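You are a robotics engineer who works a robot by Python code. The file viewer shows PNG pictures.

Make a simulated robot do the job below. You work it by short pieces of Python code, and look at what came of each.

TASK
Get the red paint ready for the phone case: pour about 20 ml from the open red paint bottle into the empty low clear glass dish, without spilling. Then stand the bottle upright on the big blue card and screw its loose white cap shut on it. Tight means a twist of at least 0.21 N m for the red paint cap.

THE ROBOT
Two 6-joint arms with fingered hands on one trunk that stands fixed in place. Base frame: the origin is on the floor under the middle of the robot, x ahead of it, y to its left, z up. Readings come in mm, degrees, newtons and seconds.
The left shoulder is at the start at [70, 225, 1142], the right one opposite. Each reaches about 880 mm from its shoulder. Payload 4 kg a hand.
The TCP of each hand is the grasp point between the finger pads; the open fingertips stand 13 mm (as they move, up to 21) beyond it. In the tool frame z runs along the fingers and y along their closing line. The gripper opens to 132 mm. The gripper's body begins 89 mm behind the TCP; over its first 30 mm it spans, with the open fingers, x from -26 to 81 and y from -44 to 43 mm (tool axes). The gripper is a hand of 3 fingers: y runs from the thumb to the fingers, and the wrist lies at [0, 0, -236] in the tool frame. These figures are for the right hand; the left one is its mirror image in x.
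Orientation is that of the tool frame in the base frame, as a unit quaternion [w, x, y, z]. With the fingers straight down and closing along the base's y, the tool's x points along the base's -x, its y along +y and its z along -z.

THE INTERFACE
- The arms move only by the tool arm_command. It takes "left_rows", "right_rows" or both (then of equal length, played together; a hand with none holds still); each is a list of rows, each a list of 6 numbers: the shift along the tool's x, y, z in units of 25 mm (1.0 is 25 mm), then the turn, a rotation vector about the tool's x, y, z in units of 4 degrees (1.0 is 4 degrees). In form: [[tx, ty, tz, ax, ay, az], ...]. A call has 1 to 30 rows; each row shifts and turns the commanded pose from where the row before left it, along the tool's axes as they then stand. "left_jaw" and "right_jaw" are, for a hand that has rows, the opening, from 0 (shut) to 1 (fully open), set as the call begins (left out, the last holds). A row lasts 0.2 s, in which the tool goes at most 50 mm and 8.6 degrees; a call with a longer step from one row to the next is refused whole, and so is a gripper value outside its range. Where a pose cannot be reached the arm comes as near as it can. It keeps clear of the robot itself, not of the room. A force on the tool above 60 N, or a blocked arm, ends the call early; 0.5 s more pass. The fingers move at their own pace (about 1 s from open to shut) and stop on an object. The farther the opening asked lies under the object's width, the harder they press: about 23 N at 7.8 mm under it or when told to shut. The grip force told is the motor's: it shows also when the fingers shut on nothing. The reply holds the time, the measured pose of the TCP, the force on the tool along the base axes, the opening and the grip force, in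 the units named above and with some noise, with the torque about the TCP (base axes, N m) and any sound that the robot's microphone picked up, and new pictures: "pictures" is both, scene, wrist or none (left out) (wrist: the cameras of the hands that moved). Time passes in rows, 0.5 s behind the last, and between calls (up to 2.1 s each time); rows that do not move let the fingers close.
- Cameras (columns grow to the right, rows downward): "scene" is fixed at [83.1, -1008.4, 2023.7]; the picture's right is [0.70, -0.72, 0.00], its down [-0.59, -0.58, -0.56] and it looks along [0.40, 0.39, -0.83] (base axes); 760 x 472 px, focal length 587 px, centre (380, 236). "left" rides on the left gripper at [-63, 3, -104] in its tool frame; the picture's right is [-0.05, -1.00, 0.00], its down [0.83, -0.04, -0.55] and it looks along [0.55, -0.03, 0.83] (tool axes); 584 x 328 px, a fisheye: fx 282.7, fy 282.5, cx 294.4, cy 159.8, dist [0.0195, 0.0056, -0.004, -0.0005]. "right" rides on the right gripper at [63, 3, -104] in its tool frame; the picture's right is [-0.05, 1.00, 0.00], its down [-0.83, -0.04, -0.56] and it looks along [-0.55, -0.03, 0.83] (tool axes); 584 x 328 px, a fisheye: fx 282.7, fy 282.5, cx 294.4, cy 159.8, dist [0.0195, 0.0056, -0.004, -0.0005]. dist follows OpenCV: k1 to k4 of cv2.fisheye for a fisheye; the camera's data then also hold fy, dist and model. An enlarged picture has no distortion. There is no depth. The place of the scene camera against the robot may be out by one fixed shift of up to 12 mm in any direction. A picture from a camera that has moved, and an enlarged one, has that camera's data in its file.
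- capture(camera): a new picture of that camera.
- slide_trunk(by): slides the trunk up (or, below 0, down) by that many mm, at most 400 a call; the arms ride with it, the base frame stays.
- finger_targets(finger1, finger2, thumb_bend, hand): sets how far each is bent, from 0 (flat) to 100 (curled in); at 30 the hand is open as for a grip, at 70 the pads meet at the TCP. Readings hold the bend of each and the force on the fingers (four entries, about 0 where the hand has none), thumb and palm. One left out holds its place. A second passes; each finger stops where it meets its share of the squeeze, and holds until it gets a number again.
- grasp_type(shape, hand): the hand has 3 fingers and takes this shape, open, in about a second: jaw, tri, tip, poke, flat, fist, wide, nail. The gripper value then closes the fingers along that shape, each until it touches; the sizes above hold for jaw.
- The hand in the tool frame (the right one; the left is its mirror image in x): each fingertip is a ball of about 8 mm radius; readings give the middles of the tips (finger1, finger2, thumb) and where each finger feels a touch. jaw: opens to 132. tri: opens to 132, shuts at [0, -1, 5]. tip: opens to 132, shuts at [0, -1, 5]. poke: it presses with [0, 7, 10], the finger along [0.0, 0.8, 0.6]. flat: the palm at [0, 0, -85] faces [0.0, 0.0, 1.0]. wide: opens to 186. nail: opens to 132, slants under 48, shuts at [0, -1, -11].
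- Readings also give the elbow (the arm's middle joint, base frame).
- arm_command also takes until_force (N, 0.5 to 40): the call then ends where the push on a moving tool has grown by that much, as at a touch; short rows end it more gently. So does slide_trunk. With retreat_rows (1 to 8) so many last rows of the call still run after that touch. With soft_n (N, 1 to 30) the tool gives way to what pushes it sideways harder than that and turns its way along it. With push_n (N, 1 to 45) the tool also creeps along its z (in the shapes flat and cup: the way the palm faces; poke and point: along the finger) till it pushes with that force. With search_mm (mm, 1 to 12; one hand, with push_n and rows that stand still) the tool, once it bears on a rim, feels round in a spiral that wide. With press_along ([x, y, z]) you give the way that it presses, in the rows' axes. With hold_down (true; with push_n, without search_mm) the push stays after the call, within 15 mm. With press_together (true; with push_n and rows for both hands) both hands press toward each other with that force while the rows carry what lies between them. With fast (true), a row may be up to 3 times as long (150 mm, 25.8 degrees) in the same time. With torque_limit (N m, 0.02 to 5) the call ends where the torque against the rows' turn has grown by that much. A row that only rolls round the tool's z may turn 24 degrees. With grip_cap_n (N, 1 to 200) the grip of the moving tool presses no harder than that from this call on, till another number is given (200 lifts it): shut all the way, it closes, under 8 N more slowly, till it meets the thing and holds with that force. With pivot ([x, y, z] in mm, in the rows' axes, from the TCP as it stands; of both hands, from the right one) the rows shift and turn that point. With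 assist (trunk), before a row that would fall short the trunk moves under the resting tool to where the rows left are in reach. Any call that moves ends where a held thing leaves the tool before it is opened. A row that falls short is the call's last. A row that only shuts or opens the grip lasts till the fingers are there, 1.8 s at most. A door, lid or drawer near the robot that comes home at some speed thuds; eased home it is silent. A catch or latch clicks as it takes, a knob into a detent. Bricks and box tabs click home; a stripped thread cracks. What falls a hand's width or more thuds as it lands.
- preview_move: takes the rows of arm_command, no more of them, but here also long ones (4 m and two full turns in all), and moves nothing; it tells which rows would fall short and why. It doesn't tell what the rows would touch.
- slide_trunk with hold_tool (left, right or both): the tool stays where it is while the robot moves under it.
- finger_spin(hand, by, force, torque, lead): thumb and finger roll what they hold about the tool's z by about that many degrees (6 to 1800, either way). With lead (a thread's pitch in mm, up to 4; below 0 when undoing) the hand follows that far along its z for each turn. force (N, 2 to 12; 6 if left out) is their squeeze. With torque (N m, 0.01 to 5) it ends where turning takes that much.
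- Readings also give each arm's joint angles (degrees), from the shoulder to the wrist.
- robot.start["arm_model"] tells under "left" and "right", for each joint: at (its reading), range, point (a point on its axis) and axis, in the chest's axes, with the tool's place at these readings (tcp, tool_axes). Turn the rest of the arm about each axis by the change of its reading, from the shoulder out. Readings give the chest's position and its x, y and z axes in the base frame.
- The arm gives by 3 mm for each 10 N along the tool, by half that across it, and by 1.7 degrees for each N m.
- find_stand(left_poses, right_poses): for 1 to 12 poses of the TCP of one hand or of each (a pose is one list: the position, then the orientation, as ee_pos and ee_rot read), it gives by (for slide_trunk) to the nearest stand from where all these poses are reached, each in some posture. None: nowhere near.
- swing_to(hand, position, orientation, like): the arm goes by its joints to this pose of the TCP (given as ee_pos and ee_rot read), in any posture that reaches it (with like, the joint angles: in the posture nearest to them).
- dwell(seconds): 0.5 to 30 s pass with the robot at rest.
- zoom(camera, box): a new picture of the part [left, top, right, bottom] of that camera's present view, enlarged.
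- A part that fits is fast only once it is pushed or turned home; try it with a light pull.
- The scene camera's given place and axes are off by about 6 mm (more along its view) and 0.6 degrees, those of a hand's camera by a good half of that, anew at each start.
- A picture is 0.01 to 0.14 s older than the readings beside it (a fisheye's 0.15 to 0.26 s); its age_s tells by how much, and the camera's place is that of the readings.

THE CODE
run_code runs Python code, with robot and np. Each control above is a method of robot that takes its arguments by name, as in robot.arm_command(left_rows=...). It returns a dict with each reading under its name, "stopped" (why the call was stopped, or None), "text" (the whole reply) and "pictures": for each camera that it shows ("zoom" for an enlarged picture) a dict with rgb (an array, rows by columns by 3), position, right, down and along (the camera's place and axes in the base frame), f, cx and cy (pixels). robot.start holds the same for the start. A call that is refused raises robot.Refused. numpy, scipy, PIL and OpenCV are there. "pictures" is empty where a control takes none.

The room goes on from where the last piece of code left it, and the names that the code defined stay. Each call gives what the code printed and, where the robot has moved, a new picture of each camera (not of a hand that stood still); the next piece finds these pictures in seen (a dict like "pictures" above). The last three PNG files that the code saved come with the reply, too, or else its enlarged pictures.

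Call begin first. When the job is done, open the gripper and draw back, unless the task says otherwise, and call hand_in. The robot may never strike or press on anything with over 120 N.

Request:
begin()

```text
The code runs in /workdir/runs/start0.
time_s: 0.0
left_ee_pos: [659.3, 225.4, 1024.4]
left_ee_rot: [-0.001, 0.0, 1.0, 0.0]
left_wrist_force: [0.0, 0.1, -0.8]
left_wrist_torque: [-0.04, -0.01, 0.0]
left_opening: 132.2
left_gripper_force: 0.0
left_shape: jaw
left_bend: [30.0, 30.0, 30.0]
left_finger forces: [0.0, 0.0, 0.0, 0.0, 0.0, 0.0]
left_fingertips: [[-12.3, 74.2, 5.1], [11.6, 74.3, 4.4], [0.5, -74.7, 4.2]]
left_joint angles: [133.7, 0.0, 0.0, 61.6, 0.0, -71.1, 90.0]
left_elbow: [322.6, 227.3, 1346.3]
right_ee_pos: [658.5, -225.1, 938.9]
right_ee_rot: [-0.001, -0.001, 1.0, -0.001]
right_wrist_force: [0.0, 0.0, -0.3]
right_wrist_torque: [0.0, 0.0, 0.03]
right_opening: 131.9
right_gripper_force: 0.0
right_shape: jaw
right_bend: [30.0, 30.0, 30.0]
right_finger forces: [0.0, 0.1, 0.0, 0.0, 0.1, 0.1]
right_fingertips: [[12.3, 74.4, 4.6], [-12.1, 73.3, 5.4], [0.3, -74.6, 4.1]]
right_joint angles: [127.6, 0.0, 0.0, 66.5, 0.0, -60.1, -90.0]
right_elbow: [344.3, -223.2, 1315.6]
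trunk travel left (down, up): [-675.0, 165.0]
chest position: [22.5, 0.2, 1140.9]
chest axes: [[0.9998, 0.0, -0.0192], [0.0, 1.0, 0.0], [0.0192, 0.0, 0.9998]]
at 0 s; pictures: scene, right, left
```

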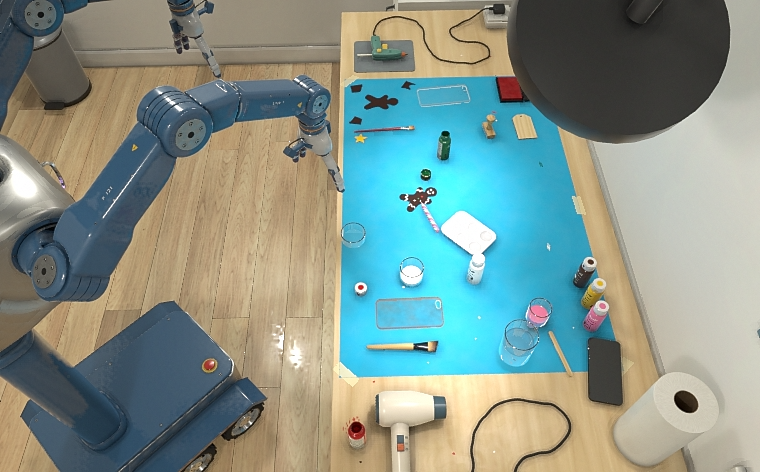

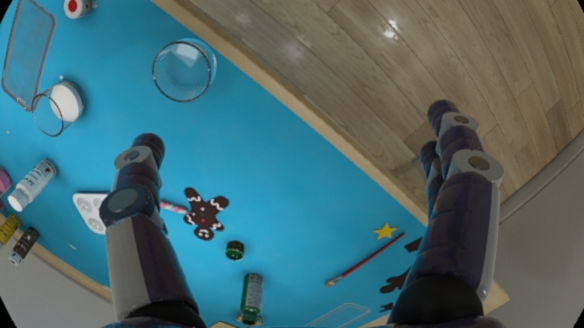

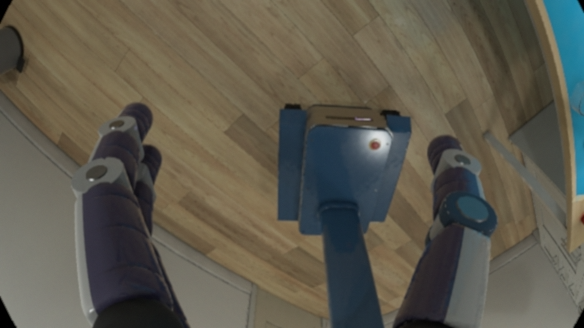

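```python
import numpy as np, json
print({k:(v if k!='pictures' else None) for k,v in robot.start.items() if k not in('text',)})
for c,p in robot.start['pictures'].items():
    print(c,{k:v for k,v in p.items() if k!='rgb'})
a=robot.zoom(camera='scene',box=[320,380,440,472])
b=robot.zoom(camera='scene',box=[330,205,450,325])
c=robot.zoom(camera='scene',box=[320,180,660,472])
```

```text
{'stopped': None, 'time_s': 0.0, 'left_ee_pos': [659.3, 225.4, 1024.4], 'left_ee_rot': [-0.001, 0.0, 1.0, 0.0], 'left_wrist_force': [0.0, 0.1, -0.8], 'left_wrist_torque': [-0.04, -0.01, 0.0], 'left_opening': 132.2, 'left_gripper_force': 0.0, 'left_shape': 'jaw', 'left_bend': [30.0, 30.0, 30.0], 'left_finger forces': [0.0, 0.0, 0.0, 0.0, 0.0, 0.0], 'left_fingertips': [[-12.3, 74.2, 5.1], [11.6, 74.3, 4.4], [0.5, -74.7, 4.2]], 'left_joint angles': [133.7, 0.0, 0.0, 61.6, 0.0, -71.1, 90.0], 'left_elbow': [322.6, 227.3, 1346.3], 'right_ee_pos': [658.5, -225.1, 938.9], 'right_ee_rot': [-0.001, -0.001, 1.0, -0.001], 'right_wrist_force': [0.0, 0.0, -0.3], 'right_wrist_torque': [0.0, 0.0, 0.03], 'right_opening': 131.9, 'right_gripper_force': 0.0, 'right_shape': 'jaw', 'right_bend': [30.0, 30.0, 30.0], 'right_finger forces': [0.0, 0.1, 0.0, 0.0, 0.1, 0.1], 'right_fingertips': [[12.3, 74.4, 4.6], [-12.1, 73.3, 5.4], [0.3, -74.6, 4.1]], 'right_joint angles': [127.6, 0.0, 0.0, 66.5, 0.0, -60.1, -90.0], 'right_elbow': [344.3, -223.2, 1315.6], 'trunk travel left (down, up)': [-675.0, 165.0], 'chest position': [22.5, 0.2, 1140.9], 'chest axes': [[0.9998, 0.0, -0.0192], [0.0, 1.0, 0.0], [0.0192, 0.0, 0.9998]], 'pictures': None, 'arm_model': {'left': {'at': [133.74, 0.02, 0.0, 61.62, -0.01, -71.1, 89.98], 'range': [[-66.0, 170.0], [-23.0, 147.0], [0.0, 0.0], [2.0, 144.0], [-164.0, 164.0], [-115.0, 115.0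], [-172.0, 172.0]], 'point': [[48.0, 155.0, 1.4], [48.0, 225.0, 1.4], [116.6, 225.0, 69.6], [297.9, 225.1, 207.5], [403.8, 225.1, 206.9], [610.5, 225.1, 144.6], [612.5, 225.1, 89.6]], 'axis': [[0.0, -1.0, 0.0], [-0.7051, 0.0, 0.7091], [0.0, 0.0, 0.0], [-0.0002, 1.0, -0.0002], [-0.9574, -0.0001, 0.2888], [0.0001, -1.0, 0.0], [-0.0369, 0.0, 0.9993]], 'slides': [False, False, False, False, False, False, False], 'tcp': [619.2, 225.1, -91.6], 'tool_axes': [[-0.9993, 0.0003, -0.0369], [0.0003, 1.0, 0.0], [0.0369, 0.0, -0.9993]]}, 'right': {'at': [127.62, 0.0, 0.0, 66.5, 0.01, -60.13, -90.0], 'range': [[-66.0, 170.0], [-23.0, 147.0], [0.0, 0.0], [2.0, 144.0], [-164.0, 164.0], [-115.0, 115.0], [-172.0, 172.0]], 'point': [[48.0, -155.0, 1.3], [48.0, -225.0, 1.3], [123.5, -225.0, 61.9], [318.5, -225.0, 179.7], [422.3, -225.0, 158.9], [613.3, -225.0, 58.3], [615.3, -225.0, 3.3]], 'axis': [[0.0, -1.0, 0.0], [0.6255, 0.0, -0.7802], [0.0, 0.0, 0.0], [0.0, 1.0, 0.0], [0.8848, 0.0, -0.466], [0.0, -1.0, -0.0001], [0.0365, 0.0001, -0.9993]], 'slides': [False, False, False, False, False, False, False], 'tcp': [621.9, -225.0, -177.9], 'tool_axes': [[-0.9993, 0.0, -0.0365], [0.0, 1.0, 0.0001], [0.0365, 0.0001, -0.9993]]}}}
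scene {'position': array([   83.1, -1008.4,  2023.7]), 'right': array([ 0.6975, -0.7166,  0.    ]), 'down': array([-0.5921, -0.5763, -0.5633]), 'along': array([ 0.4037,  0.3929, -0.8262]), 'f': 586.7, 'cx': 380.0, 'cy': 236.0, 'age_s': 0.02}
right {'position': array([ 596. , -221.6, 1041.4]), 'right': array([5.300e-02, 9.985e-01, 7.000e-04]), 'down': array([ 0.832 , -0.0445,  0.553 ]), 'along': array([ 0.5522, -0.0287, -0.8332]), 'f': 282.7, 'cx': 294.4, 'cy': 159.8, 'fy': 282.5, 'dist': array([ 0.0195,  0.0056, -0.004 , -0.0005]), 'model': 'fisheye', 'age_s': 0.251}
left {'position': array([ 722.9,  228.2, 1129.3]), 'right': array([ 5.190e-02, -9.987e-01, -7.000e-04]), 'down': array([-0.83  , -0.0435,  0.5561]), 'along': array([-0.5555, -0.0282, -0.8311]), 'f': 282.7, 'cx': 294.4, 'cy': 159.8, 'fy': 282.5, 'dist': array([ 0.0195,  0.0056, -0.004 , -0.0005]), 'model': 'fisheye', 'age_s': 0.19}
at 0 s; pictures: 002_zoom.png, 003_zoom.png, 004_zoom.png
```

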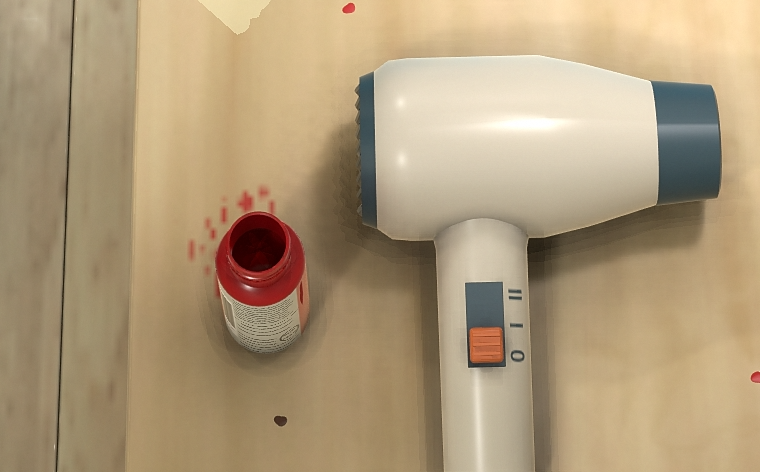

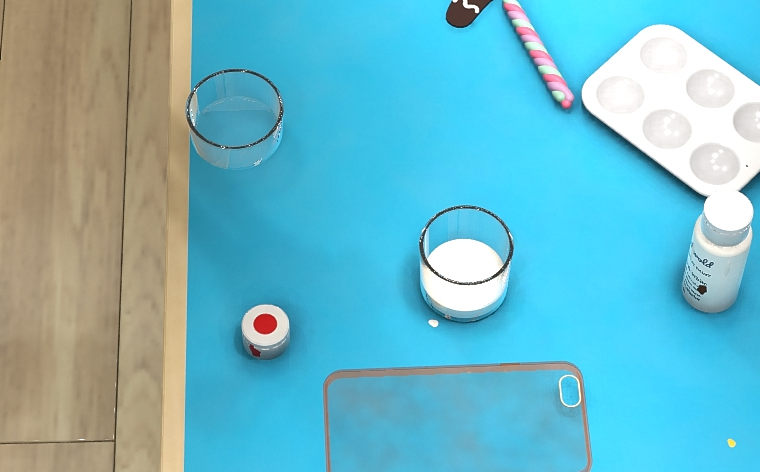

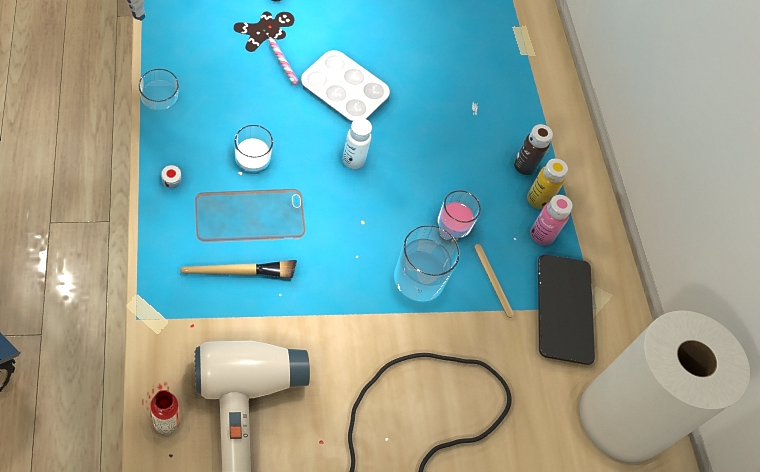

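```python
import cv2
from PIL import Image
from scipy.spatial.transform import Rotation as Rot
def ray(p,u,v):
    f=p['f']; fy=p.get('fy',f)
    x=(u-p['cx'])/f; y=(v-p['cy'])/fy
    if p.get('model')=='fisheye':
        k=p['dist']; td=np.hypot(x,y); t=td
        for i in range(20):
            t=td/(1+k[0]*t**2+k[1]*t**4+k[2]*t**6+k[3]*t**8)
        s=np.sin(t)/max(td,1e-9)
        d=x*s*p['right']+y*s*p['down']+np.cos(t)*p['along']
    else:
        d=x*p['right']+y*p['down']+p['along']
    return np.array(p['position'],float), d/np.linalg.norm(d)
def proj(p,X):
    d=np.array(X,float)-p['position']
    x,y,z=d@p['right'],d@p['down'],d@p['along']
    f=p['f']; fy=p.get('fy',f)
    if p.get('model')=='fisheye':
        k=p['dist']; r=np.hypot(x,y); t=np.arctan2(r,z)
        td=t*(1+k[0]*t**2+k[1]*t**4+k[2]*t**6+k[3]*t**8)
        return np.array([p['cx']+f*td*x/r,p['cy']+fy*td*y/r])
    return np.array([p['cx']+f*x/z,p['cy']+fy*y/z])
def tri(*rs):
    A=np.zeros((3,3));b=np.zeros(3)
    for o,d in rs:
        M=np.eye(3)-np.outer(d,d);A+=M;b+=M@o
    X=np.linalg.solve(A,b)
    return X,[round(float(np.linalg.norm(np.cross(X-o,d))),1) for o,d in rs]
def onz(r,z):
    o,d=r; return o+d*(z-o[2])/d[2]
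S0=robot.start['pictures']['scene'];R0=robot.start['pictures']['right']
za,zb,zc=[x['pictures']['zoom'] for x in (a,b,c)]
print({k:v for k,v in za.items() if k!='rgb'})
print('star',tri(ray(S0,360.5,138.5),ray(R0,385,232)))
print('green cap',tri(ray(S0,426,173),ray(R0,234,250)))
print('dish rim',tri(ray(zb,235,108),ray(R0,181,71)))
print('cap',tri(ray(zb,265,324),ray(R0,73,6)))
print('white glass rim',tri(ray(zb,467,244),ray(R0,48,114)))
for z in (700,750,800): print(z,onz(ray(za,263,320),z),onz(ray(zb,235,135),z),onz(ray(zb,265,340),z))
Image.fromarray(R0['rgb']).resize((1168,656),Image.LANCZOS).save('r0.png')
```

```text
{'position': array([   83.1, -1008.4,  2023.7]), 'right': array([ 0.6975, -0.7166,  0.    ]), 'down': array([-0.5921, -0.5763, -0.5633]), 'along': array([ 0.4037,  0.3929, -0.8262]), 'f': 3010.1, 'cx': 380.0, 'cy': -738.8, 'age_s': 0.02}
star (array([ 925.51263377, -103.88944621,  747.68595675]), [10.5, 10.5])
green cap (array([ 956.13494152, -342.14880617,  750.7329264 ]), [4.9, 4.9])
dish rim (array([ 662.94960637, -346.92188221,  755.46863405]), [1.3, 1.3])
cap (array([ 561.08927032, -476.47392112,  751.12748596]), [0.2, 0.2])
white glass rim (array([ 678.18648848, -540.5956022 ,  784.80420638]), [0.8, 0.8])
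700 [ 300.60848666 -726.63780926  700.        ] [ 671.04396935 -334.17753659  700.        ] [ 572.06940073 -463.61856776  700.        ]
750 [ 292.39255833 -737.28078692  750.        ] [ 648.83561514 -359.64488053  750.        ] [ 553.59960392 -484.19654737  750.        ]
800 [ 284.17663    -747.92376459  800.        ] [ 626.62726093 -385.11222447  800.        ] [ 535.12980711 -504.77452698  800.        ]
at 0 s; pictures: r0.png
```

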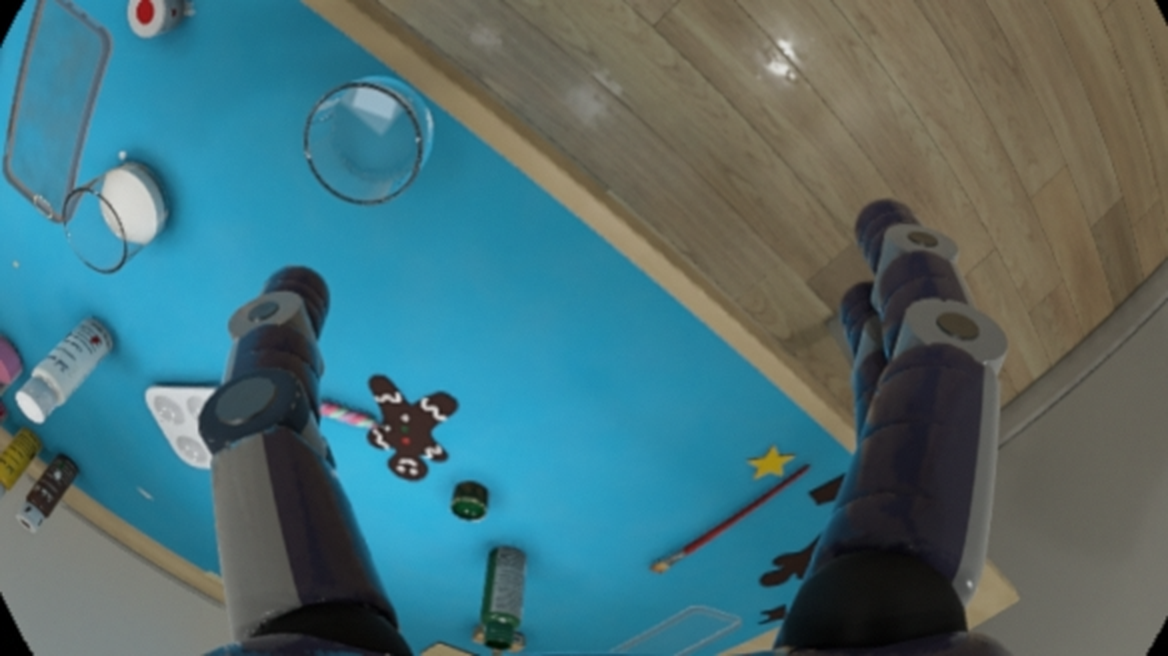

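```python
def q2R(q): return Rot.from_quat([q[1],q[2],q[3],q[0]]).as_matrix()
def R2q(R):
    q=Rot.from_matrix(R).as_quat(); return [float(q[3]),float(q[0]),float(q[1]),float(q[2])]
def Rax(ax,deg):
    ax=np.array(ax,float); return Rot.from_rotvec(ax/np.linalg.norm(ax)*np.radians(deg)).as_matrix()
last=robot.start
def upd(r):
    global last
    last=r; return r
def pose(h,r=None):
    r=r or last
    return np.array(r[h+'_ee_pos'],float),q2R(r[h+'_ee_rot'])
def mkrows(p0,R0,p1,R1,mm=30,deg=6,n=None):
    rv=Rot.from_matrix(R0.T@R1).as_rotvec()
    if n is None: n=int(max(1,np.ceil(np.linalg.norm(p1-p0)/mm),np.ceil(np.degrees(np.linalg.norm(rv))/deg)))
    rows=[];R=R0.copy();d=(np.array(p1)-p0)/n
    for i in range(n):
        rows.append([float(x) for x in np.r_[R.T@d/25,np.degrees(rv/n)/4]])
        R=R@Rot.from_rotvec(rv/n).as_matrix()
    return rows
def show(r,h):
    p,R=pose(h,r)
    print(h,'t',r['time_s'],'pos',p,'z',R[:,2].round(3),'x',R[:,0].round(3),'F',r[h+'_wrist_force'],'T',r[h+'_wrist_torque'],'open',r[h+'_opening'],'grip',r[h+'_gripper_force'],'J',r[h+'_joint angles'],'stopped',r['stopped'])
def frame(z,x):
    z=np.array(z,float);z/=np.linalg.norm(z);x=np.array(x,float);x-=z*(x@z);x/=np.linalg.norm(x)
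    return np.c_[x,np.cross(z,x),z]
def side(h,az,pitch=0):
    # fingers toward azimuth az, pitched down, camera on top
    a=np.radians(az);t=np.radians(pitch)
    z=np.array([np.cos(a)*np.cos(t),np.sin(a)*np.cos(t),-np.sin(t)])
    up=np.array([np.cos(a)*np.sin(t),np.sin(a)*np.sin(t),np.cos(t)])
    return frame(z,up if h=='right' else -up)
def P7(p,R): return [float(x) for x in p]+R2q(R)
for z in (720,730):
  print(z,'edge card',[onz(ray(S0,u,v),z).round() for u,v in [(345,80),(343,160),(342,240),(340,370)]])
  print(z,'edge table',[onz(ray(S0,u,v),z).round() for u,v in [(342,14),(339,160),(337,240),(332,460)]])
for p in [(800,-230,770),(830,-200,770),(850,-180,770),(770,-260,770),(740,-290,770)]:
  for az in (-30,-45,-60):
    try:
        r=robot.find_stand(left_poses=[P7(p,side('left',az,0))])
        print(p,az,r['text'])
    except Exception as e: print(p,az,e)
```

```text
720 edge card [array([1084.,  127.,  720.]), array([ 838., -121.,  720.]), array([ 640., -325.,  720.]), array([ 385., -585.,  720.])]
720 edge table [array([1322.,  390.,  720.]), array([ 830., -112.,  720.]), array([ 631., -315.,  720.]), array([ 234., -719.,  720.])]
730 edge card [array([1077.,  118.,  730.]), array([ 833., -128.,  730.]), array([ 636., -330.,  730.]), array([ 382., -588.,  730.])]
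730 edge table [array([1312.,  379.,  730.]), array([ 824., -119.,  730.]), array([ 626., -320.,  730.]), array([ 233., -721.,  730.])]
(800, -230, 770) -30 by: None
(800, -230, 770) -45 by: None
(800, -230, 770) -60 by: None
(830, -200, 770) -30 by: None
(830, -200, 770) -45 by: None
(830, -200, 770) -60 by: None
(850, -180, 770) -30 by: None
(850, -180, 770) -45 by: None
(850, -180, 770) -60 by: None
(770, -260, 770) -30 by: None
(770, -260, 770) -45 by: None
(770, -260, 770) -60 by: None
(740, -290, 770) -30 by: None
(740, -290, 770) -45 by: None
(740, -290, 770) -60 by: None
at 0 s; pictures: scene
```

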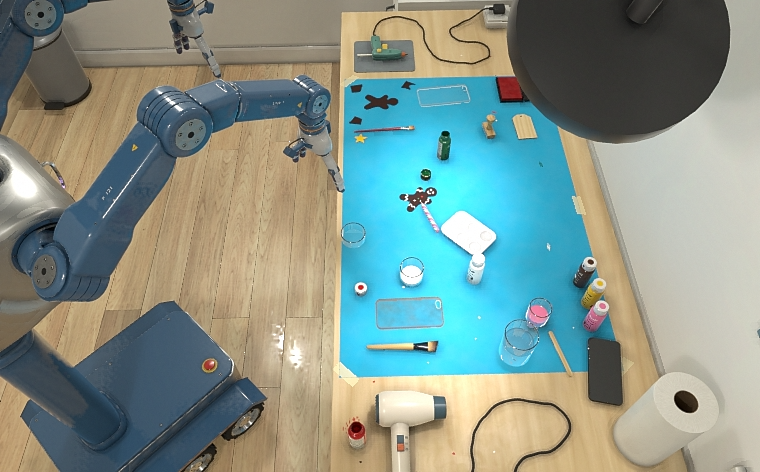

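```python
from scipy.optimize import least_squares
AM=robot.start['arm_model']
def fk(h,q,chest=None,CA=None,allp=False):
    m=AM[h]; T=np.eye(4); pts=[]
    for i in range(7):
        ax=np.array(m['axis'][i]); pt=np.array(m['point'][i])
        pts.append((T@np.r_[pt,1])[:3])
        if np.linalg.norm(ax)<.5: continue
        R=Rax(ax,q[i]-m['at'][i]); M=np.eye(4);M[:3,:3]=R;M[:3,3]=pt-R@pt
        T=T@M
    p=(T@np.r_[m['tcp'],1])[:3]; R=T[:3,:3]@np.array(m['tool_axes']).T
    if chest is None: chest=np.array(last['chest position'])
    if CA is None: CA=np.array(last['chest axes']).T
    if allp: return chest+CA@p,CA@R,[chest+CA@x for x in pts]
    return chest+CA@p,CA@R
for h in ('left','right'):
    p,R=fk(h,last[h+'_joint angles']);print(p,R.round(3))
    print(fk(h,[0,0,0,0,0,0,0],np.zeros(3),np.eye(3),True))
```

```text
[ 639.85133407  225.14247615 1037.14233823] [[-1.     0.     0.017]
 [ 0.     1.     0.   ]
 [-0.017  0.    -1.   ]]
(array([  64.7251843 ,  224.881959  , -874.77515655]), array([[ 9.79418384e-05,  9.99817724e-01,  1.91052019e-02],
       [ 9.99981084e-01, -9.56910023e-05, -1.07892511e-04],
       [-1.06040637e-04,  1.90945069e-02, -9.99798520e-01]]), [array([ 48. , 155. ,   1.4]), array([ 48. , 225. ,   1.4]), array([ 49.84430646, 224.96623395, -95.31503189]), array([  24.12648164,  224.98741683, -321.64378181]), array([  56.06934512,  224.9596549 , -422.61319649]), array([  60.24028311,  224.91648667, -638.45754183]), array([  61.26088853,  224.91055303, -693.48442916])])
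[ 640.91725629 -224.8357662   950.89814322] [[-1.    -0.     0.017]
 [-0.     1.    -0.   ]
 [-0.017 -0.    -1.   ]]
(array([  64.78504455, -224.97605715, -874.93931454]), array([[-9.05848718e-05,  9.99815101e-01,  1.92287400e-02],
       [ 9.99966364e-01,  8.60570673e-05,  4.66623694e-05],
       [ 4.49287848e-05,  1.92293207e-02, -9.99781478e-01]]), [array([  48. , -155. ,    1.3]), array([  48. , -225. ,    1.3]), array([  49.91300538, -225.        ,  -95.49333867]), array([  24.18740138, -225.        , -321.85595329]), array([  56.10721901, -225.        , -422.79259303]), array([  60.26708299, -225.00000085, -638.62599066]), array([  61.3165001 , -225.00293726, -693.65233631])])
at 0 s; pictures: none, as the robot has not moved
```

```python
def fs(h,p,R):
    r=robot.find_stand(**{h+'_poses':[P7(p,R)]}); return r.get('by')
for az in (-25,-45):
  for y in (-100,-140,-180,-220):
    print(az,y,[(x,fs('left',(x,y,775),side('left',az,0))) for x in (700,750,780,810,840,870)])
```

```text
-25 -100 [(700, None), (750, None), (780, None), (810, None), (840, None), (870, None)]
-25 -140 [(700, None), (750, None), (780, None), (810, None), (840, None), (870, None)]
-25 -180 [(700, None), (750, None), (780, None), (810, None), (840, None), (870, None)]
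-25 -220 [(700, None), (750, None), (780, None), (810, None), (840, None), (870, None)]
-45 -100 [(700, -100.0), (750, -200.0), (780, -300.0), (810, -300.0), (840, None), (870, None)]
-45 -140 [(700, None), (750, None), (780, -200.0), (810, -300.0), (840, None), (870, None)]
-45 -180 [(700, None), (750, None), (780, None), (810, None), (840, None), (870, None)]
-45 -220 [(700, None), (750, None), (780, None), (810, None), (840, None), (870, None)]
at 0 s; pictures: scene
```

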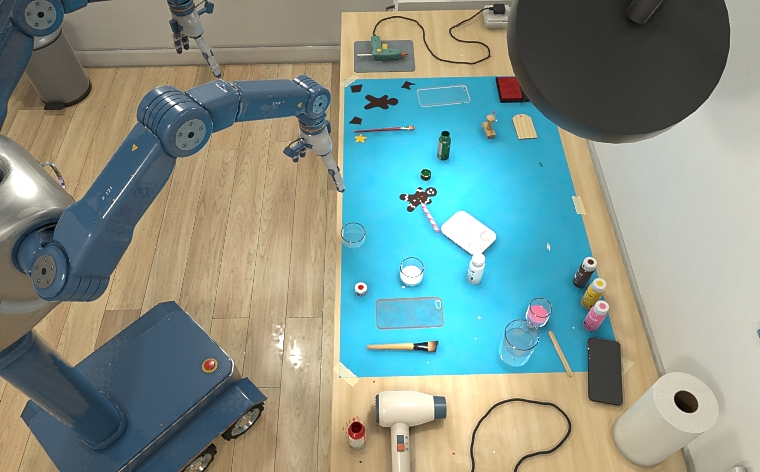

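```python
LOG=[]
def upd(r):
    global last
    last=r
    LOG.append({k:v for k,v in r.items() if k not in('pictures','text')})
    return r
def move(h,p1,R1=None,mm=30,deg=6,n=None,jaw=None,check=True,quiet=False,**kw):
    p0,R0_=pose(h)
    if R1 is None: R1=R0_
    rows=mkrows(p0,R0_,np.array(p1,float),R1,mm,deg,n)
    if check:
        for i in range(0,1):
            pv=robot.preview_move(**{h+'_rows':mkrows(p0,R0_,np.array(p1,float),R1,n=min(30,len(rows)))})
            if not pv_ok(pv):
                print('PREVIEW:',pv['text']); return None
    for i in range(0,len(rows),30):
        a={h+'_rows':rows[i:i+30]}
        if jaw is not None: a[h+'_jaw']=jaw
        r=upd(robot.arm_command(**a,**kw))
        if r['stopped']: break
    if not quiet: show(r,h)
    return r
p0,R0_=pose('right')
pv=robot.preview_move(right_rows=mkrows(p0,R0_,np.array([560,-370,900.]),side('right',-45,90)))
print(pv)
pv=robot.preview_move(right_rows=mkrows(p0,R0_,np.array([860,-370,900.]),side('right',-45,90)))
print(pv)
```

```text
{'stopped': None, 'text': 'right hand would fall short: row 15, 16, 17, 18, 19, 20, 21, 22, 23 (row 15: joint 6 at its end (1 is at the shoulder); short by 7.0 mm and 5.0 degrees; another posture of the arm reaches the last pose; with assist the robot looks for a place from which the rows are in reach)\nright fingertips at the last pose, as now bent (base frame): [[515.0, -430.0, 895.0], [498.0, -413.0, 895.0], [613.0, -317.0, 897.0]]', 'right hand would fall short': 'row 15, 16, 17, 18, 19, 20, 21, 22, 23 (row 15: joint 6 at its end (1 is at the shoulder); short by 7.0 mm and 5.0 degrees; another posture of the arm reaches the last pose; with assist the robot looks for a place from which the rows are in reach)', 'right fingertips at the last pose, as now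 bent (base frame)': [[515.0, -430.0, 895.0], [498.0, -413.0, 895.0], [613.0, -317.0, 897.0]], 'pictures': {}}
{'stopped': None, 'text': 'right hand would fall short: row 7, 8, 9, 10, 11, 12, 13, 14, 15, 16, 17, 18, 20, 22, 23 (row 7: the arm is stretched; short by 10.0 mm and 4.0 degrees; no clear posture reaches the last pose from here; with assist the robot looks for a place from which the rows are in reach)\nright fingertips at the last pose, as now bent (base frame): [[815.0, -431.0, 896.0], [799.0, -414.0, 896.0], [913.0, -318.0, 898.0]]', 'right hand would fall short': 'row 7, 8, 9, 10, 11, 12, 13, 14, 15, 16, 17, 18, 20, 22, 23 (row 7: the arm is stretched; short by 10.0 mm and 4.0 degrees; no clear posture reaches the last pose from here; with assist the robot looks for a place from which the rows are in reach)', 'right fingertips at the last pose, as now bent (base frame)': [[815.0, -431.0, 896.0], [799.0, -414.0, 896.0], [913.0, -318.0, 898.0]], 'pictures': {}}
at 0 s; pictures: scene
```

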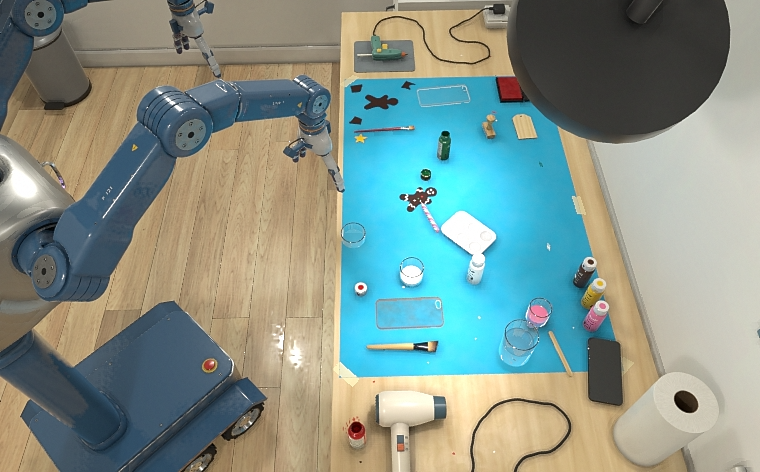

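```python
IDX=[0,1,3,4,5,6]
def ik(h,p,R,q0=None,dz=0,alls=False):
    rg=np.array(AM[h]['range'])[IDX]
    chest=np.array(last['chest position'])+[0,0,dz]
    def res(x):
        q=np.zeros(7);q[IDX]=x
        pp,RR=fk(h,q,chest)
        return np.r_[pp-p,300*Rot.from_matrix(RR.T@R).as_rotvec()]
    rng=np.random.default_rng(0); sols=[]
    starts=[np.array(q0)[IDX]] if q0 is not None else [rg[:,0]+(rg[:,1]-rg[:,0])*rng.random(6) for i in range(14)]
    for s in starts:
        s=np.clip(s,rg[:,0]+.01,rg[:,1]-.01)
        o=least_squares(res,s,bounds=(rg[:,0],rg[:,1]),max_nfev=60)
        q=np.zeros(7);q[IDX]=o.x
        if q0 is not None: return q,np.linalg.norm(o.fun)
        if np.linalg.norm(o.fun)<1 and not any(np.abs(q-x).max()<2 for x in sols): sols.append(q)
    return sols
def pik(name,h,p,R,dz=0):
    s=ik(h,np.array(p,float),R,dz=dz)
    print(name,dz,[ (q.round().astype(int).tolist(), fk(h,q,np.array(last['chest position'])+[0,0,dz],allp=True)[2][3].round().tolist()) for q in s])
np.set_printoptions(suppress=True,precision=3,linewidth=200)
for dz in (0,-100,-200):
  for az in (-45,-70):
    pik('bottle az%d'%az,'right',(290,-738,775),side('right',az,0),dz)
  for az in (0,-45):
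    pik('dish az%d'%az,'right',(630,-385,800),side('right',az,0),dz)
  pik('cap','right',(561,-476,750),side('right',135,90),dz)
  pik('cap','right',(561,-476,750),side('right',-45,90),dz)
```

```text
bottle az-45 0 [([77, 69, 0, 87, -23, 96, 101], [177.0, -526.0, 1086.0]), ([119, 111, 0, 87, 117, -68, -108], [-16.0, -526.0, 1058.0]), ([77, 69, 0, 87, 157, -96, -79], [177.0, -526.0, 1086.0]), ([119, 111, 0, 87, -63, 68, 72], [-16.0, -526.0, 1058.0])]
bottle az-70 0 [([138, 122, 0, 92, 135, -77, -138], [-20.0, -500.0, 996.0]), ([84, 58, 0, 92, 12, 94, 97], [235.0, -500.0, 1092.0]), ([138, 122, 0, 92, -45, 77, 42], [-20.0, -500.0, 996.0])]
dish az0 0 [([91, 27, 0, 90, -27, 89, 90], [359.0, -370.0, 1117.0]), ([91, 27, 0, 90, 153, -89, -90], [359.0, -370.0, 1117.0])]
dish az-45 0 [([90, -1, 0, 83, -134, -85, -95], [393.0, -219.0, 1111.0]), ([90, -1, 0, 83, 46, 85, 85], [393.0, -219.0, 1111.0])]
cap 0 [([109, 31, 0, 65, -14, -42, -64], [341.0, -392.0, 1202.0])]
cap 0 [([109, 31, 0, 65, -14, -42, 116], [341.0, -392.0, 1202.0])]
bottle az-45 -100 []
bottle az-70 -100 []
dish az0 -100 [([112, 37, 0, 106, -35, 81, 80], [320.0, -420.0, 1108.0]), ([112, 37, 0, 106, 145, -81, -100], [320.0, -420.0, 1108.0])]
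dish az-45 -100 [([108, -1, 0, 99, -133, -84, -96], [387.0, -217.0, 1110.0]), ([108, -1, 0, 99, 47, 84, 84], [387.0, -217.0, 1110.0])]
cap -100 [([124, 34, 0, 72, 156, 50, 122], [309.0, -405.0, 1168.0]), ([124, 34, 0, 72, -24, -50, -58], [309.0, -405.0, 1168.0])]
cap -100 [([124, 34, 0, 72, -24, -50, 122], [309.0, -405.0, 1168.0]), ([124, 34, 0, 72, 156, 50, -58], [309.0, -405.0, 1168.0])]
bottle az-45 -200 []
bottle az-70 -200 []
dish az0 -200 [([134, 51, 0, 117, -37, 65, 68], [238.0, -474.0, 1063.0]), ([134, 51, 0, 117, 142, -65, -112], [238.0, -474.0, 1063.0])]
dish az-45 -200 [([125, -2, 0, 110, -133, -79, -100], [353.0, -216.0, 1099.0]), ([125, -2, 0, 110, 47, 79, 80], [353.0, -216.0, 1099.0])]
cap -200 [([136, 34, 0, 72, 153, 62, 124], [277.0, -405.0, 1113.0]), ([136, 34, 0, 72, -27, -62, -56], [277.0, -405.0, 1113.0])]
cap -200 [([136, 34, 0, 72, -27, -62, 124], [277.0, -405.0, 1113.0]), ([136, 34, 0, 72, 153, 62, -56], [277.0, -405.0, 1113.0])]
at 0 s; pictures: none, as the robot has not moved
```

```python
def pv_ok(pv): return not any('fall short' in k for k in pv if k!='text') 
pv=robot.preview_move(right_rows=[[0,0,0.1,0,0,0]]);print(pv)
r=move('right',(600,-400,880),side('right',135,90))
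V={}
def cap(name,cam='right'):
    r=robot.capture(camera=cam); V[name]=r['pictures'][cam]; return V[name]
def zoom(name,cam,box):
    r=robot.zoom(camera=cam,box=[float(x) for x in box]); V[name]=r['pictures']['zoom']; return V[name]
def zoomat(name,cam,X,w,ref=None):
    p=ref or robot.capture(camera=cam)['pictures'][cam]
    u,v=proj(p,X); H,W=p['rgb'].shape[:2]; hh=w*H/W
    l=np.clip(u-w/2,0,W-w);t=np.clip(v-hh/2,0,H-hh)
    return zoom(name,cam,[round(l),round(t),round(l+w),round(t+hh)])
p=cap('a')
zoomat('a_dish','right',(663,-347,745),170,p)
zoomat('a_cap','right',(561,-476,740),110,p)
print({k:v for k,v in V['a_cap'].items() if k!='rgb'},V['a_cap']['rgb'].shape)
```

```text
{'stopped': None, 'text': 'every row is in reach\nright fingertips at the last pose, as now bent (base frame): [[646.0, -151.0, 932.0], [670.0, -151.0, 932.0], [658.0, -300.0, 933.0]]', 'every row is in reach': '', 'right fingertips at the last pose, as now bent (base frame)': [[646.0, -151.0, 932.0], [670.0, -151.0, 932.0], [658.0, -300.0, 933.0]], 'pictures': {}}
right t 2.1 pos [ 601.3 -398.1  878.7] z [ 0.002  0.006 -1.   ] x [-0.705  0.709  0.002] F [0.1, -0.2, -1.1] T [0.0, 0.02, 0.01] open 131.9 grip 0.0 J [129.0, 24.3, 0.0, 76.8, -18.8, -50.2, -52.2] stopped None
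{'position': array([ 559.8, -351.8,  981.5]), 'right': array([0.746, 0.666, 0.007]), 'down': array([ 0.552, -0.624,  0.553]), 'along': array([ 0.372, -0.408, -0.833]), 'f': 1283.5, 'cx': 741.1, 'cy': 586.1, 'age_s': 0.222} (584, 584, 3)
at 2 s; pictures: scene, right, 077_zoom.png, 078_zoom.png
```

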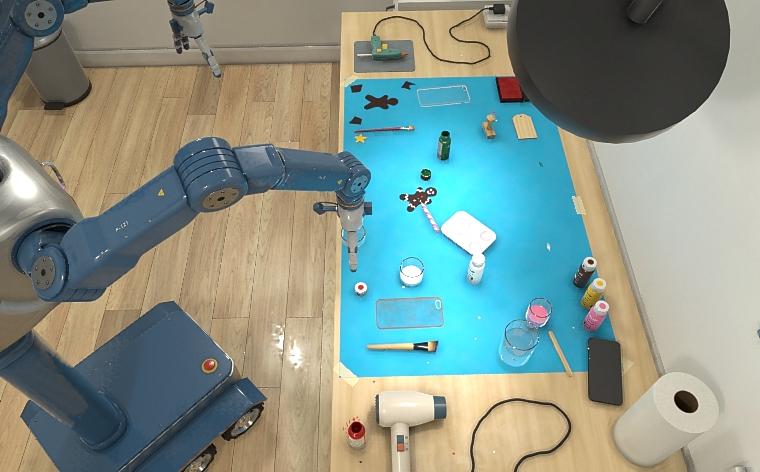

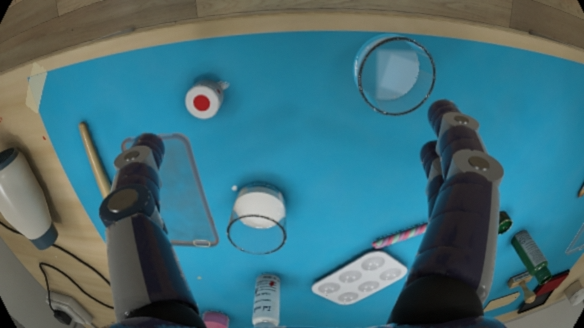

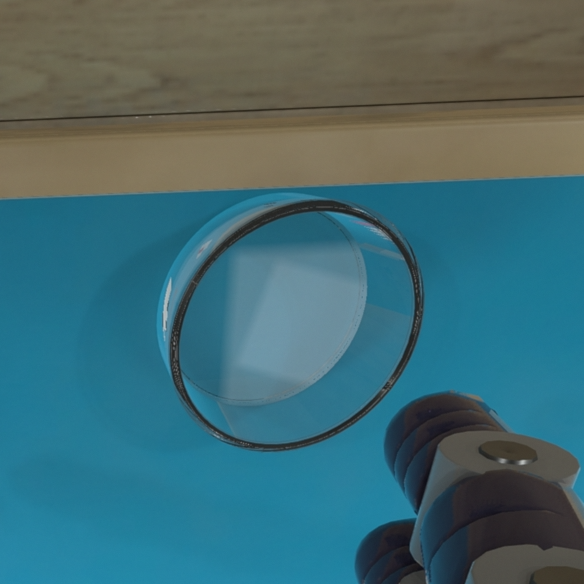

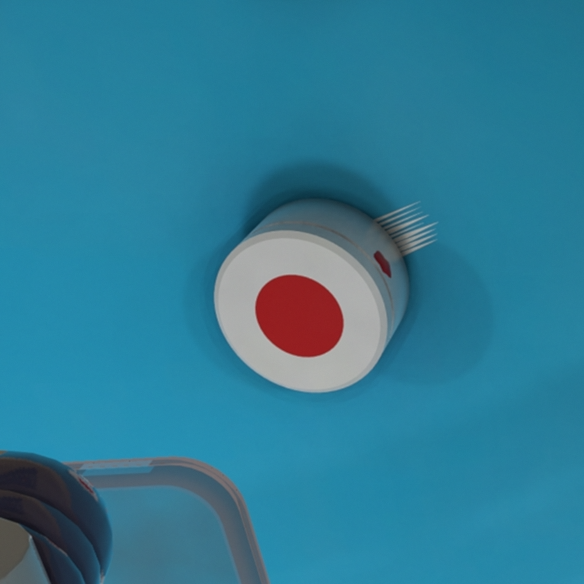

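```python
r=move('right',(550,-490,830),side('right',135,90))
p=cap('b')
zoomat('b_cap','right',(561,-476,745),110,p)
r=move('right',(650,-350,840),side('right',135,90))
p=cap('c')
zoomat('c_dish','right',(663,-347,745),170,p)
zoomat('c_cap','right',(561,-476,745),90,p)
```

```text
right t 3.5 pos [ 549.4 -490.2  831.1] z [ 0.001  0.002 -1.   ] x [-0.71   0.704  0.001] F [0.0, 0.2, -0.4] T [0.03, -0.01, 0.02] open 131.9 grip 0.1 J [128.4, 39.8, 0.0, 78.5, -32.0, -46.6, -55.4] stopped None
right t 6.0 pos [ 650.8 -350.9  838.9] z [-0.003 -0.003 -1.   ] x [-0.707  0.707  0.   ] F [-0.3, -0.4, 0.3] T [0.0, -0.02, 0.01] open 131.9 grip 0.0 J [117.0, 14.7, 0.0, 63.6, -8.4, -51.9, -53.0] stopped None
at 6 s; pictures: scene, right, 083_zoom.png, 087_zoom.png, 088_zoom.png
```

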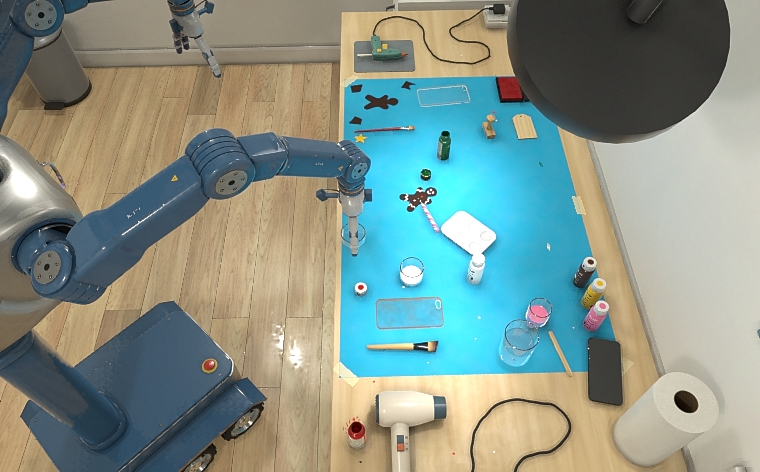

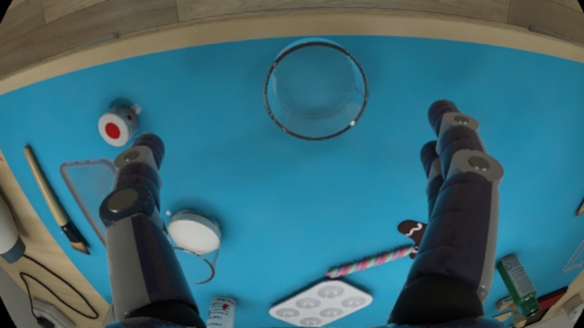

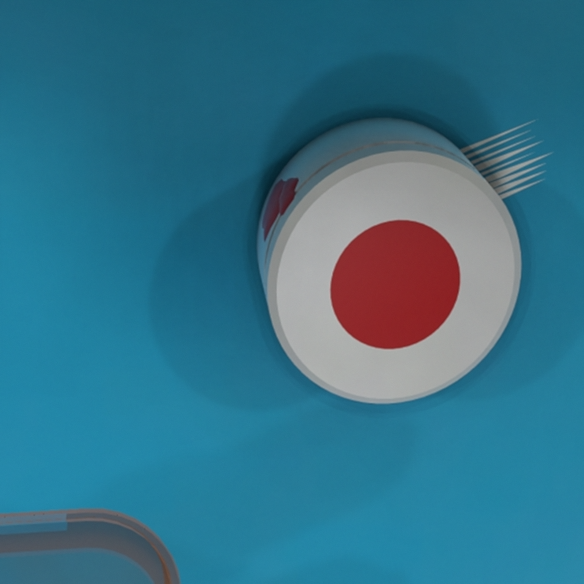

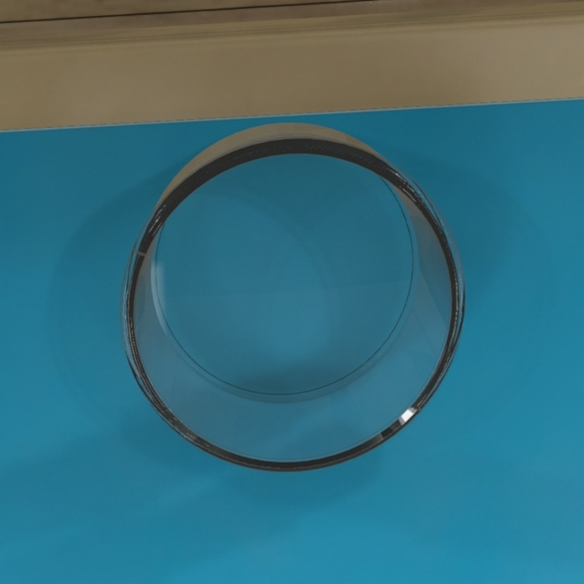

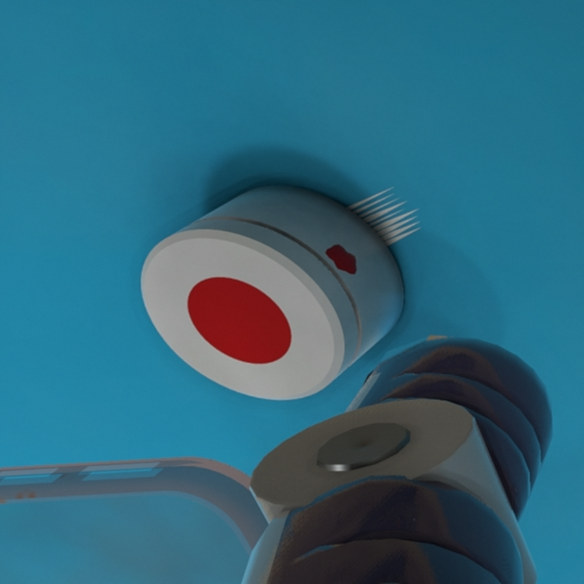

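```python
def redpts(p,sel=None):
    im=p['rgb'].astype(int); m=((im[...,0]-im[...,1]>60)&(im[...,0]-im[...,2]>60)).astype(np.uint8)
    cs,_=cv2.findContours(m,cv2.RETR_EXTERNAL,cv2.CHAIN_APPROX_NONE)
    c=max(cs,key=cv2.contourArea)[:,0,:].astype(float)
    return c
def fitcirc(obs,x0,fixz=None):
    rays=[[ray(p,u,v) for u,v in pts] for p,pts in obs]
    def res(x):
        z=x[2] if fixz is None else fixz
        return np.concatenate([[np.linalg.norm(onz(r,z)[:2]-x[:2])-x[3] for r in rs] for rs in rays])
    o=least_squares(res,x0,loss='soft_l1',f_scale=.5)
    if fixz is not None:o.x[2]=fixz
    return o.x,np.sqrt(np.mean(o.fun**2))
obs=[(V[n],redpts(V[n])[::8]) for n in('a_cap','b_cap','c_cap')]
print(fitcirc(obs,[561,-476,750,7]))
print(tri(*[ray(p,*cv2.fitEllipse(pts.astype(np.float32))[0]) for p,pts in obs]))
for p,pts in obs: print(fitcirc([(p,pts)],[561,-476,750,7],750))
print('streak',tri(ray(V['a_cap'],438,222),ray(V['b_cap'],552,152),ray(V['c_cap'],420,209)),tri(ray(V['a_cap'],420,201),ray(V['b_cap'],536,120),ray(V['c_cap'],394,187)))
print('captop',fitcirc([(V['b_cap'],[(266,290),(521,265),(385,403),(403,150),(305,190),(484,356)])],[561,-476,750,14],750))
print('dish',fitcirc([(V['a_dish'],[(171,355),(424,295),(268,451),(322,199),(222,238),(380,407)]),(V['c_dish'],[(126,320),(464,310),(295,471),(297,139),(178,428),(415,424),(410,190)])],[663,-347,755,32]))
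```

```text
(array([ 559.751, -460.942,  775.567,    7.202]), np.float64(0.3011668335270825))
(array([ 559.529, -460.781,  775.744]), [0.3, 0.3, 0.5])
(array([ 559.574, -474.965,  750.   ,    8.08 ]), np.float64(0.04811167535621576))
(array([ 568.674, -463.926,  750.   ,    8.37 ]), np.float64(0.03649528422292787))
(array([ 552.261, -484.602,  750.   ,    8.313]), np.float64(0.0604616680934086))
streak (array([ 568.544, -439.597,  755.87 ]), [0.6, 0.1, 0.6]) (array([ 564.061, -438.511,  756.271]), [0.5, 0.2, 0.6])
captop (array([ 568.11 , -463.831,  750.   ,   16.69 ]), np.float64(0.1140547601451144))
dish (array([ 658.483, -340.882,  779.929,   31.929]), np.float64(1.2660563997258805))
at 6 s; pictures: none, as the robot has not moved
```

```python
print(onz(ray(zb,265,324),775.6), onz(ray(za,259,243),845))
r=move('right',(600,-400,930),side('right',135,90))
r=move('right',(330,-690,930),side('right',135,90))
p=cap('d')
zoomat('d_bot','right',(295,-720,820),190,p)
```

```text
[ 552.052 -486.745  775.6  ] [ 296.141 -735.606  845.   ]
right t 7.7 pos [ 595.4 -401.8  931.4] z [ 0.001 -0.003 -1.   ] x [-0.708  0.706 -0.003] F [-0.1, 0.2, 0.1] T [-0.03, 0.0, 0.0] open 131.9 grip 0.0 J [135.6, 24.7, 0.0, 78.1, -21.2, -55.5, -50.8] stopped None
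PREVIEW: right hand would fall short: row 10, 11, 12, 13, 14 (row 10: joint 1 at its end (1 is at the shoulder); short by 28.0 mm and 0.0 degrees; no clear posture reaches the last pose from here; it does with the tool turned by [0.0, 15.0, 0.0] degrees about the base axes; with assist the robot looks for a place from which the rows are in reach)
right fingertips at the last pose, as now bent (base frame): [[375.0, -627.0, 924.0], [392.0, -644.0, 924.0], [277.0, -740.0, 925.0]]
at 8 s; pictures: scene, right, 094_zoom.png
```

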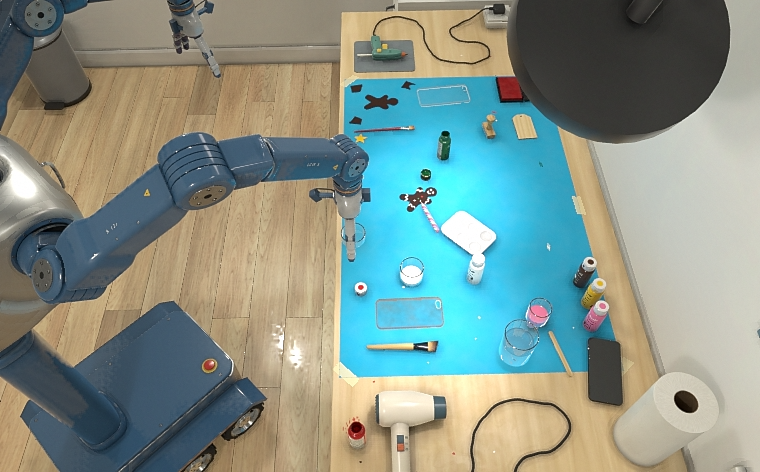

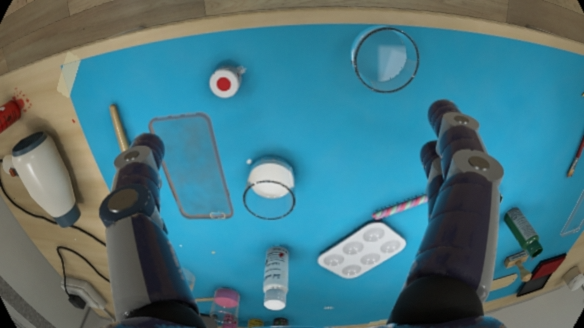

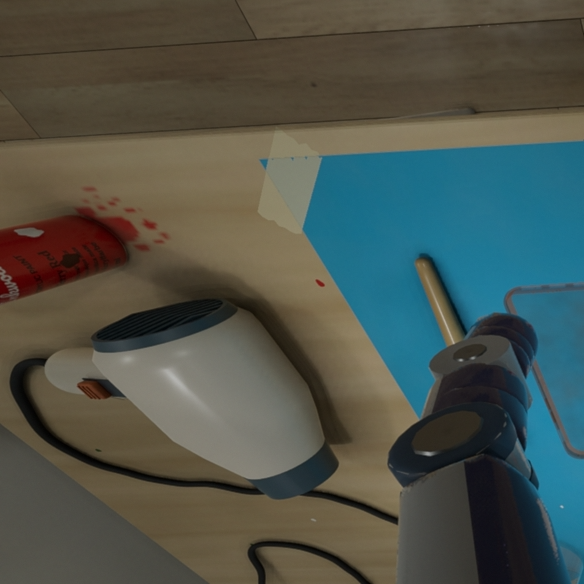

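```python
for r in [robot.start]+LOG:
  for h in ('right',):
    p,R=pose(h,r); pp,RR,pts=fk(h,r[h+'_joint angles'],np.array(r['chest position']),np.array(r['chest axes']).T,True)
    print(r['chest position'],r['chest axes'][2],p-pp,np.degrees(Rot.from_matrix(R@RR.T).as_rotvec()),r[h+'_elbow']-pts[3])
print(last['left_ee_pos'],last['left_joint angles'])
```

```text
[22.5, 0.2, 1140.9] [0.0192, 0.0, 0.9998] [ 17.583  -0.264 -11.998] [-0.113  1.116  0.109] [-0.147  1.6    1.247]
[21.6, -0.0, 1142.1] [0.0191, -0.0002, 0.9998] [ 17.495   0.167 -12.669] [-0.009  0.994 -0.088] [-1.505  3.604  3.237]
[22.1, 0.2, 1141.7] [0.0194, 0.0007, 0.9998] [ 16.406  -0.04  -10.518] [-0.023  1.108  0.104] [ 1.058 -0.57  -0.675]
[21.6, -0.3, 1140.7] [0.0191, -0.0002, 0.9998] [ 17.558  -0.222 -13.131] [0.045 1.206 0.035] [ 1.312  1.597 -1.988]
[21.5, -0.1, 1140.7] [0.019, 0.0, 0.9998] [ 17.271  -0.97  -10.463] [0.163 1.004 0.064] [ 1.298 -0.68  -0.557]
[659.0, 224.8, 1024.3] [133.5, 0.0, 0.0, 61.2, 0.0, -71.4, 90.0]
at 8 s; pictures: none, as the robot has not moved
```

```python
_fk0=fk
RC=Rax([0,1,0],1.1)
def fk(h,q,chest=None,CA=None,allp=False):
    p,R,pts=_fk0(h,q,chest,CA,True)
    if allp: return RC@p,RC@R,[RC@x for x in pts]
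    return RC@p,RC@R
def jrows(h,qs,deg=6,mm=30):
    # rows along a joint-space path (relative to the model pose at the first q)
    P=[]
    for qa,qb in zip(qs[:-1],qs[1:]):
        qa=np.array(qa,float);qb=np.array(qb,float)
        fine=[fk(h,qa+(qb-qa)*t) for t in np.linspace(0,1,201)]
        if not P:P=[fine[0]]
        for i in range(1,201):
            nx=fine[min(i+1,200)]
            if i==200 or np.linalg.norm(nx[0]-P[-1][0])>mm or np.degrees(Rot.from_matrix(P[-1][1].T@nx[1]).magnitude())>deg: P.append(fine[i])
    rows=[]
    for (pa,Ra),(pb,Rb) in zip(P[:-1],P[1:]): rows+=mkrows(pa,Ra,pb,Rb,n=1)
    return rows,P
for pt,az,pit in [((330,-560,900),-45,40),((330,-560,900),-90,40),((260,-640,880),-45,30),((255,-660,860),-45,15),((304,-710,800),-45,0),((304,-710,800),-45,15),((304,-710,800),-25,0),((304,-710,800),-65,0)]:
    pik(str((pt,az,pit)),'right',pt,side('right',az,pit))
```

```text
((330, -560, 900), -45, 40) 0 []
((330, -560, 900), -90, 40) 0 []
((260, -640, 880), -45, 30) 0 []
((255, -660, 860), -45, 15) 0 []
((304, -710, 800), -45, 0) 0 []
((304, -710, 800), -45, 15) 0 []
((304, -710, 800), -25, 0) 0 []
((304, -710, 800), -65, 0) 0 [([95, 72, 0, 102, -7, 100, 85], [194.0, -532.0, 1117.0]), ([124, 108, 0, 102, 142, -86, -128], [23.0, -532.0, 1060.0]), ([124, 108, 0, 102, -38, 86, 52], [23.0, -532.0, 1060.0])]
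at 8 s; pictures: none, as the robot has not moved
```

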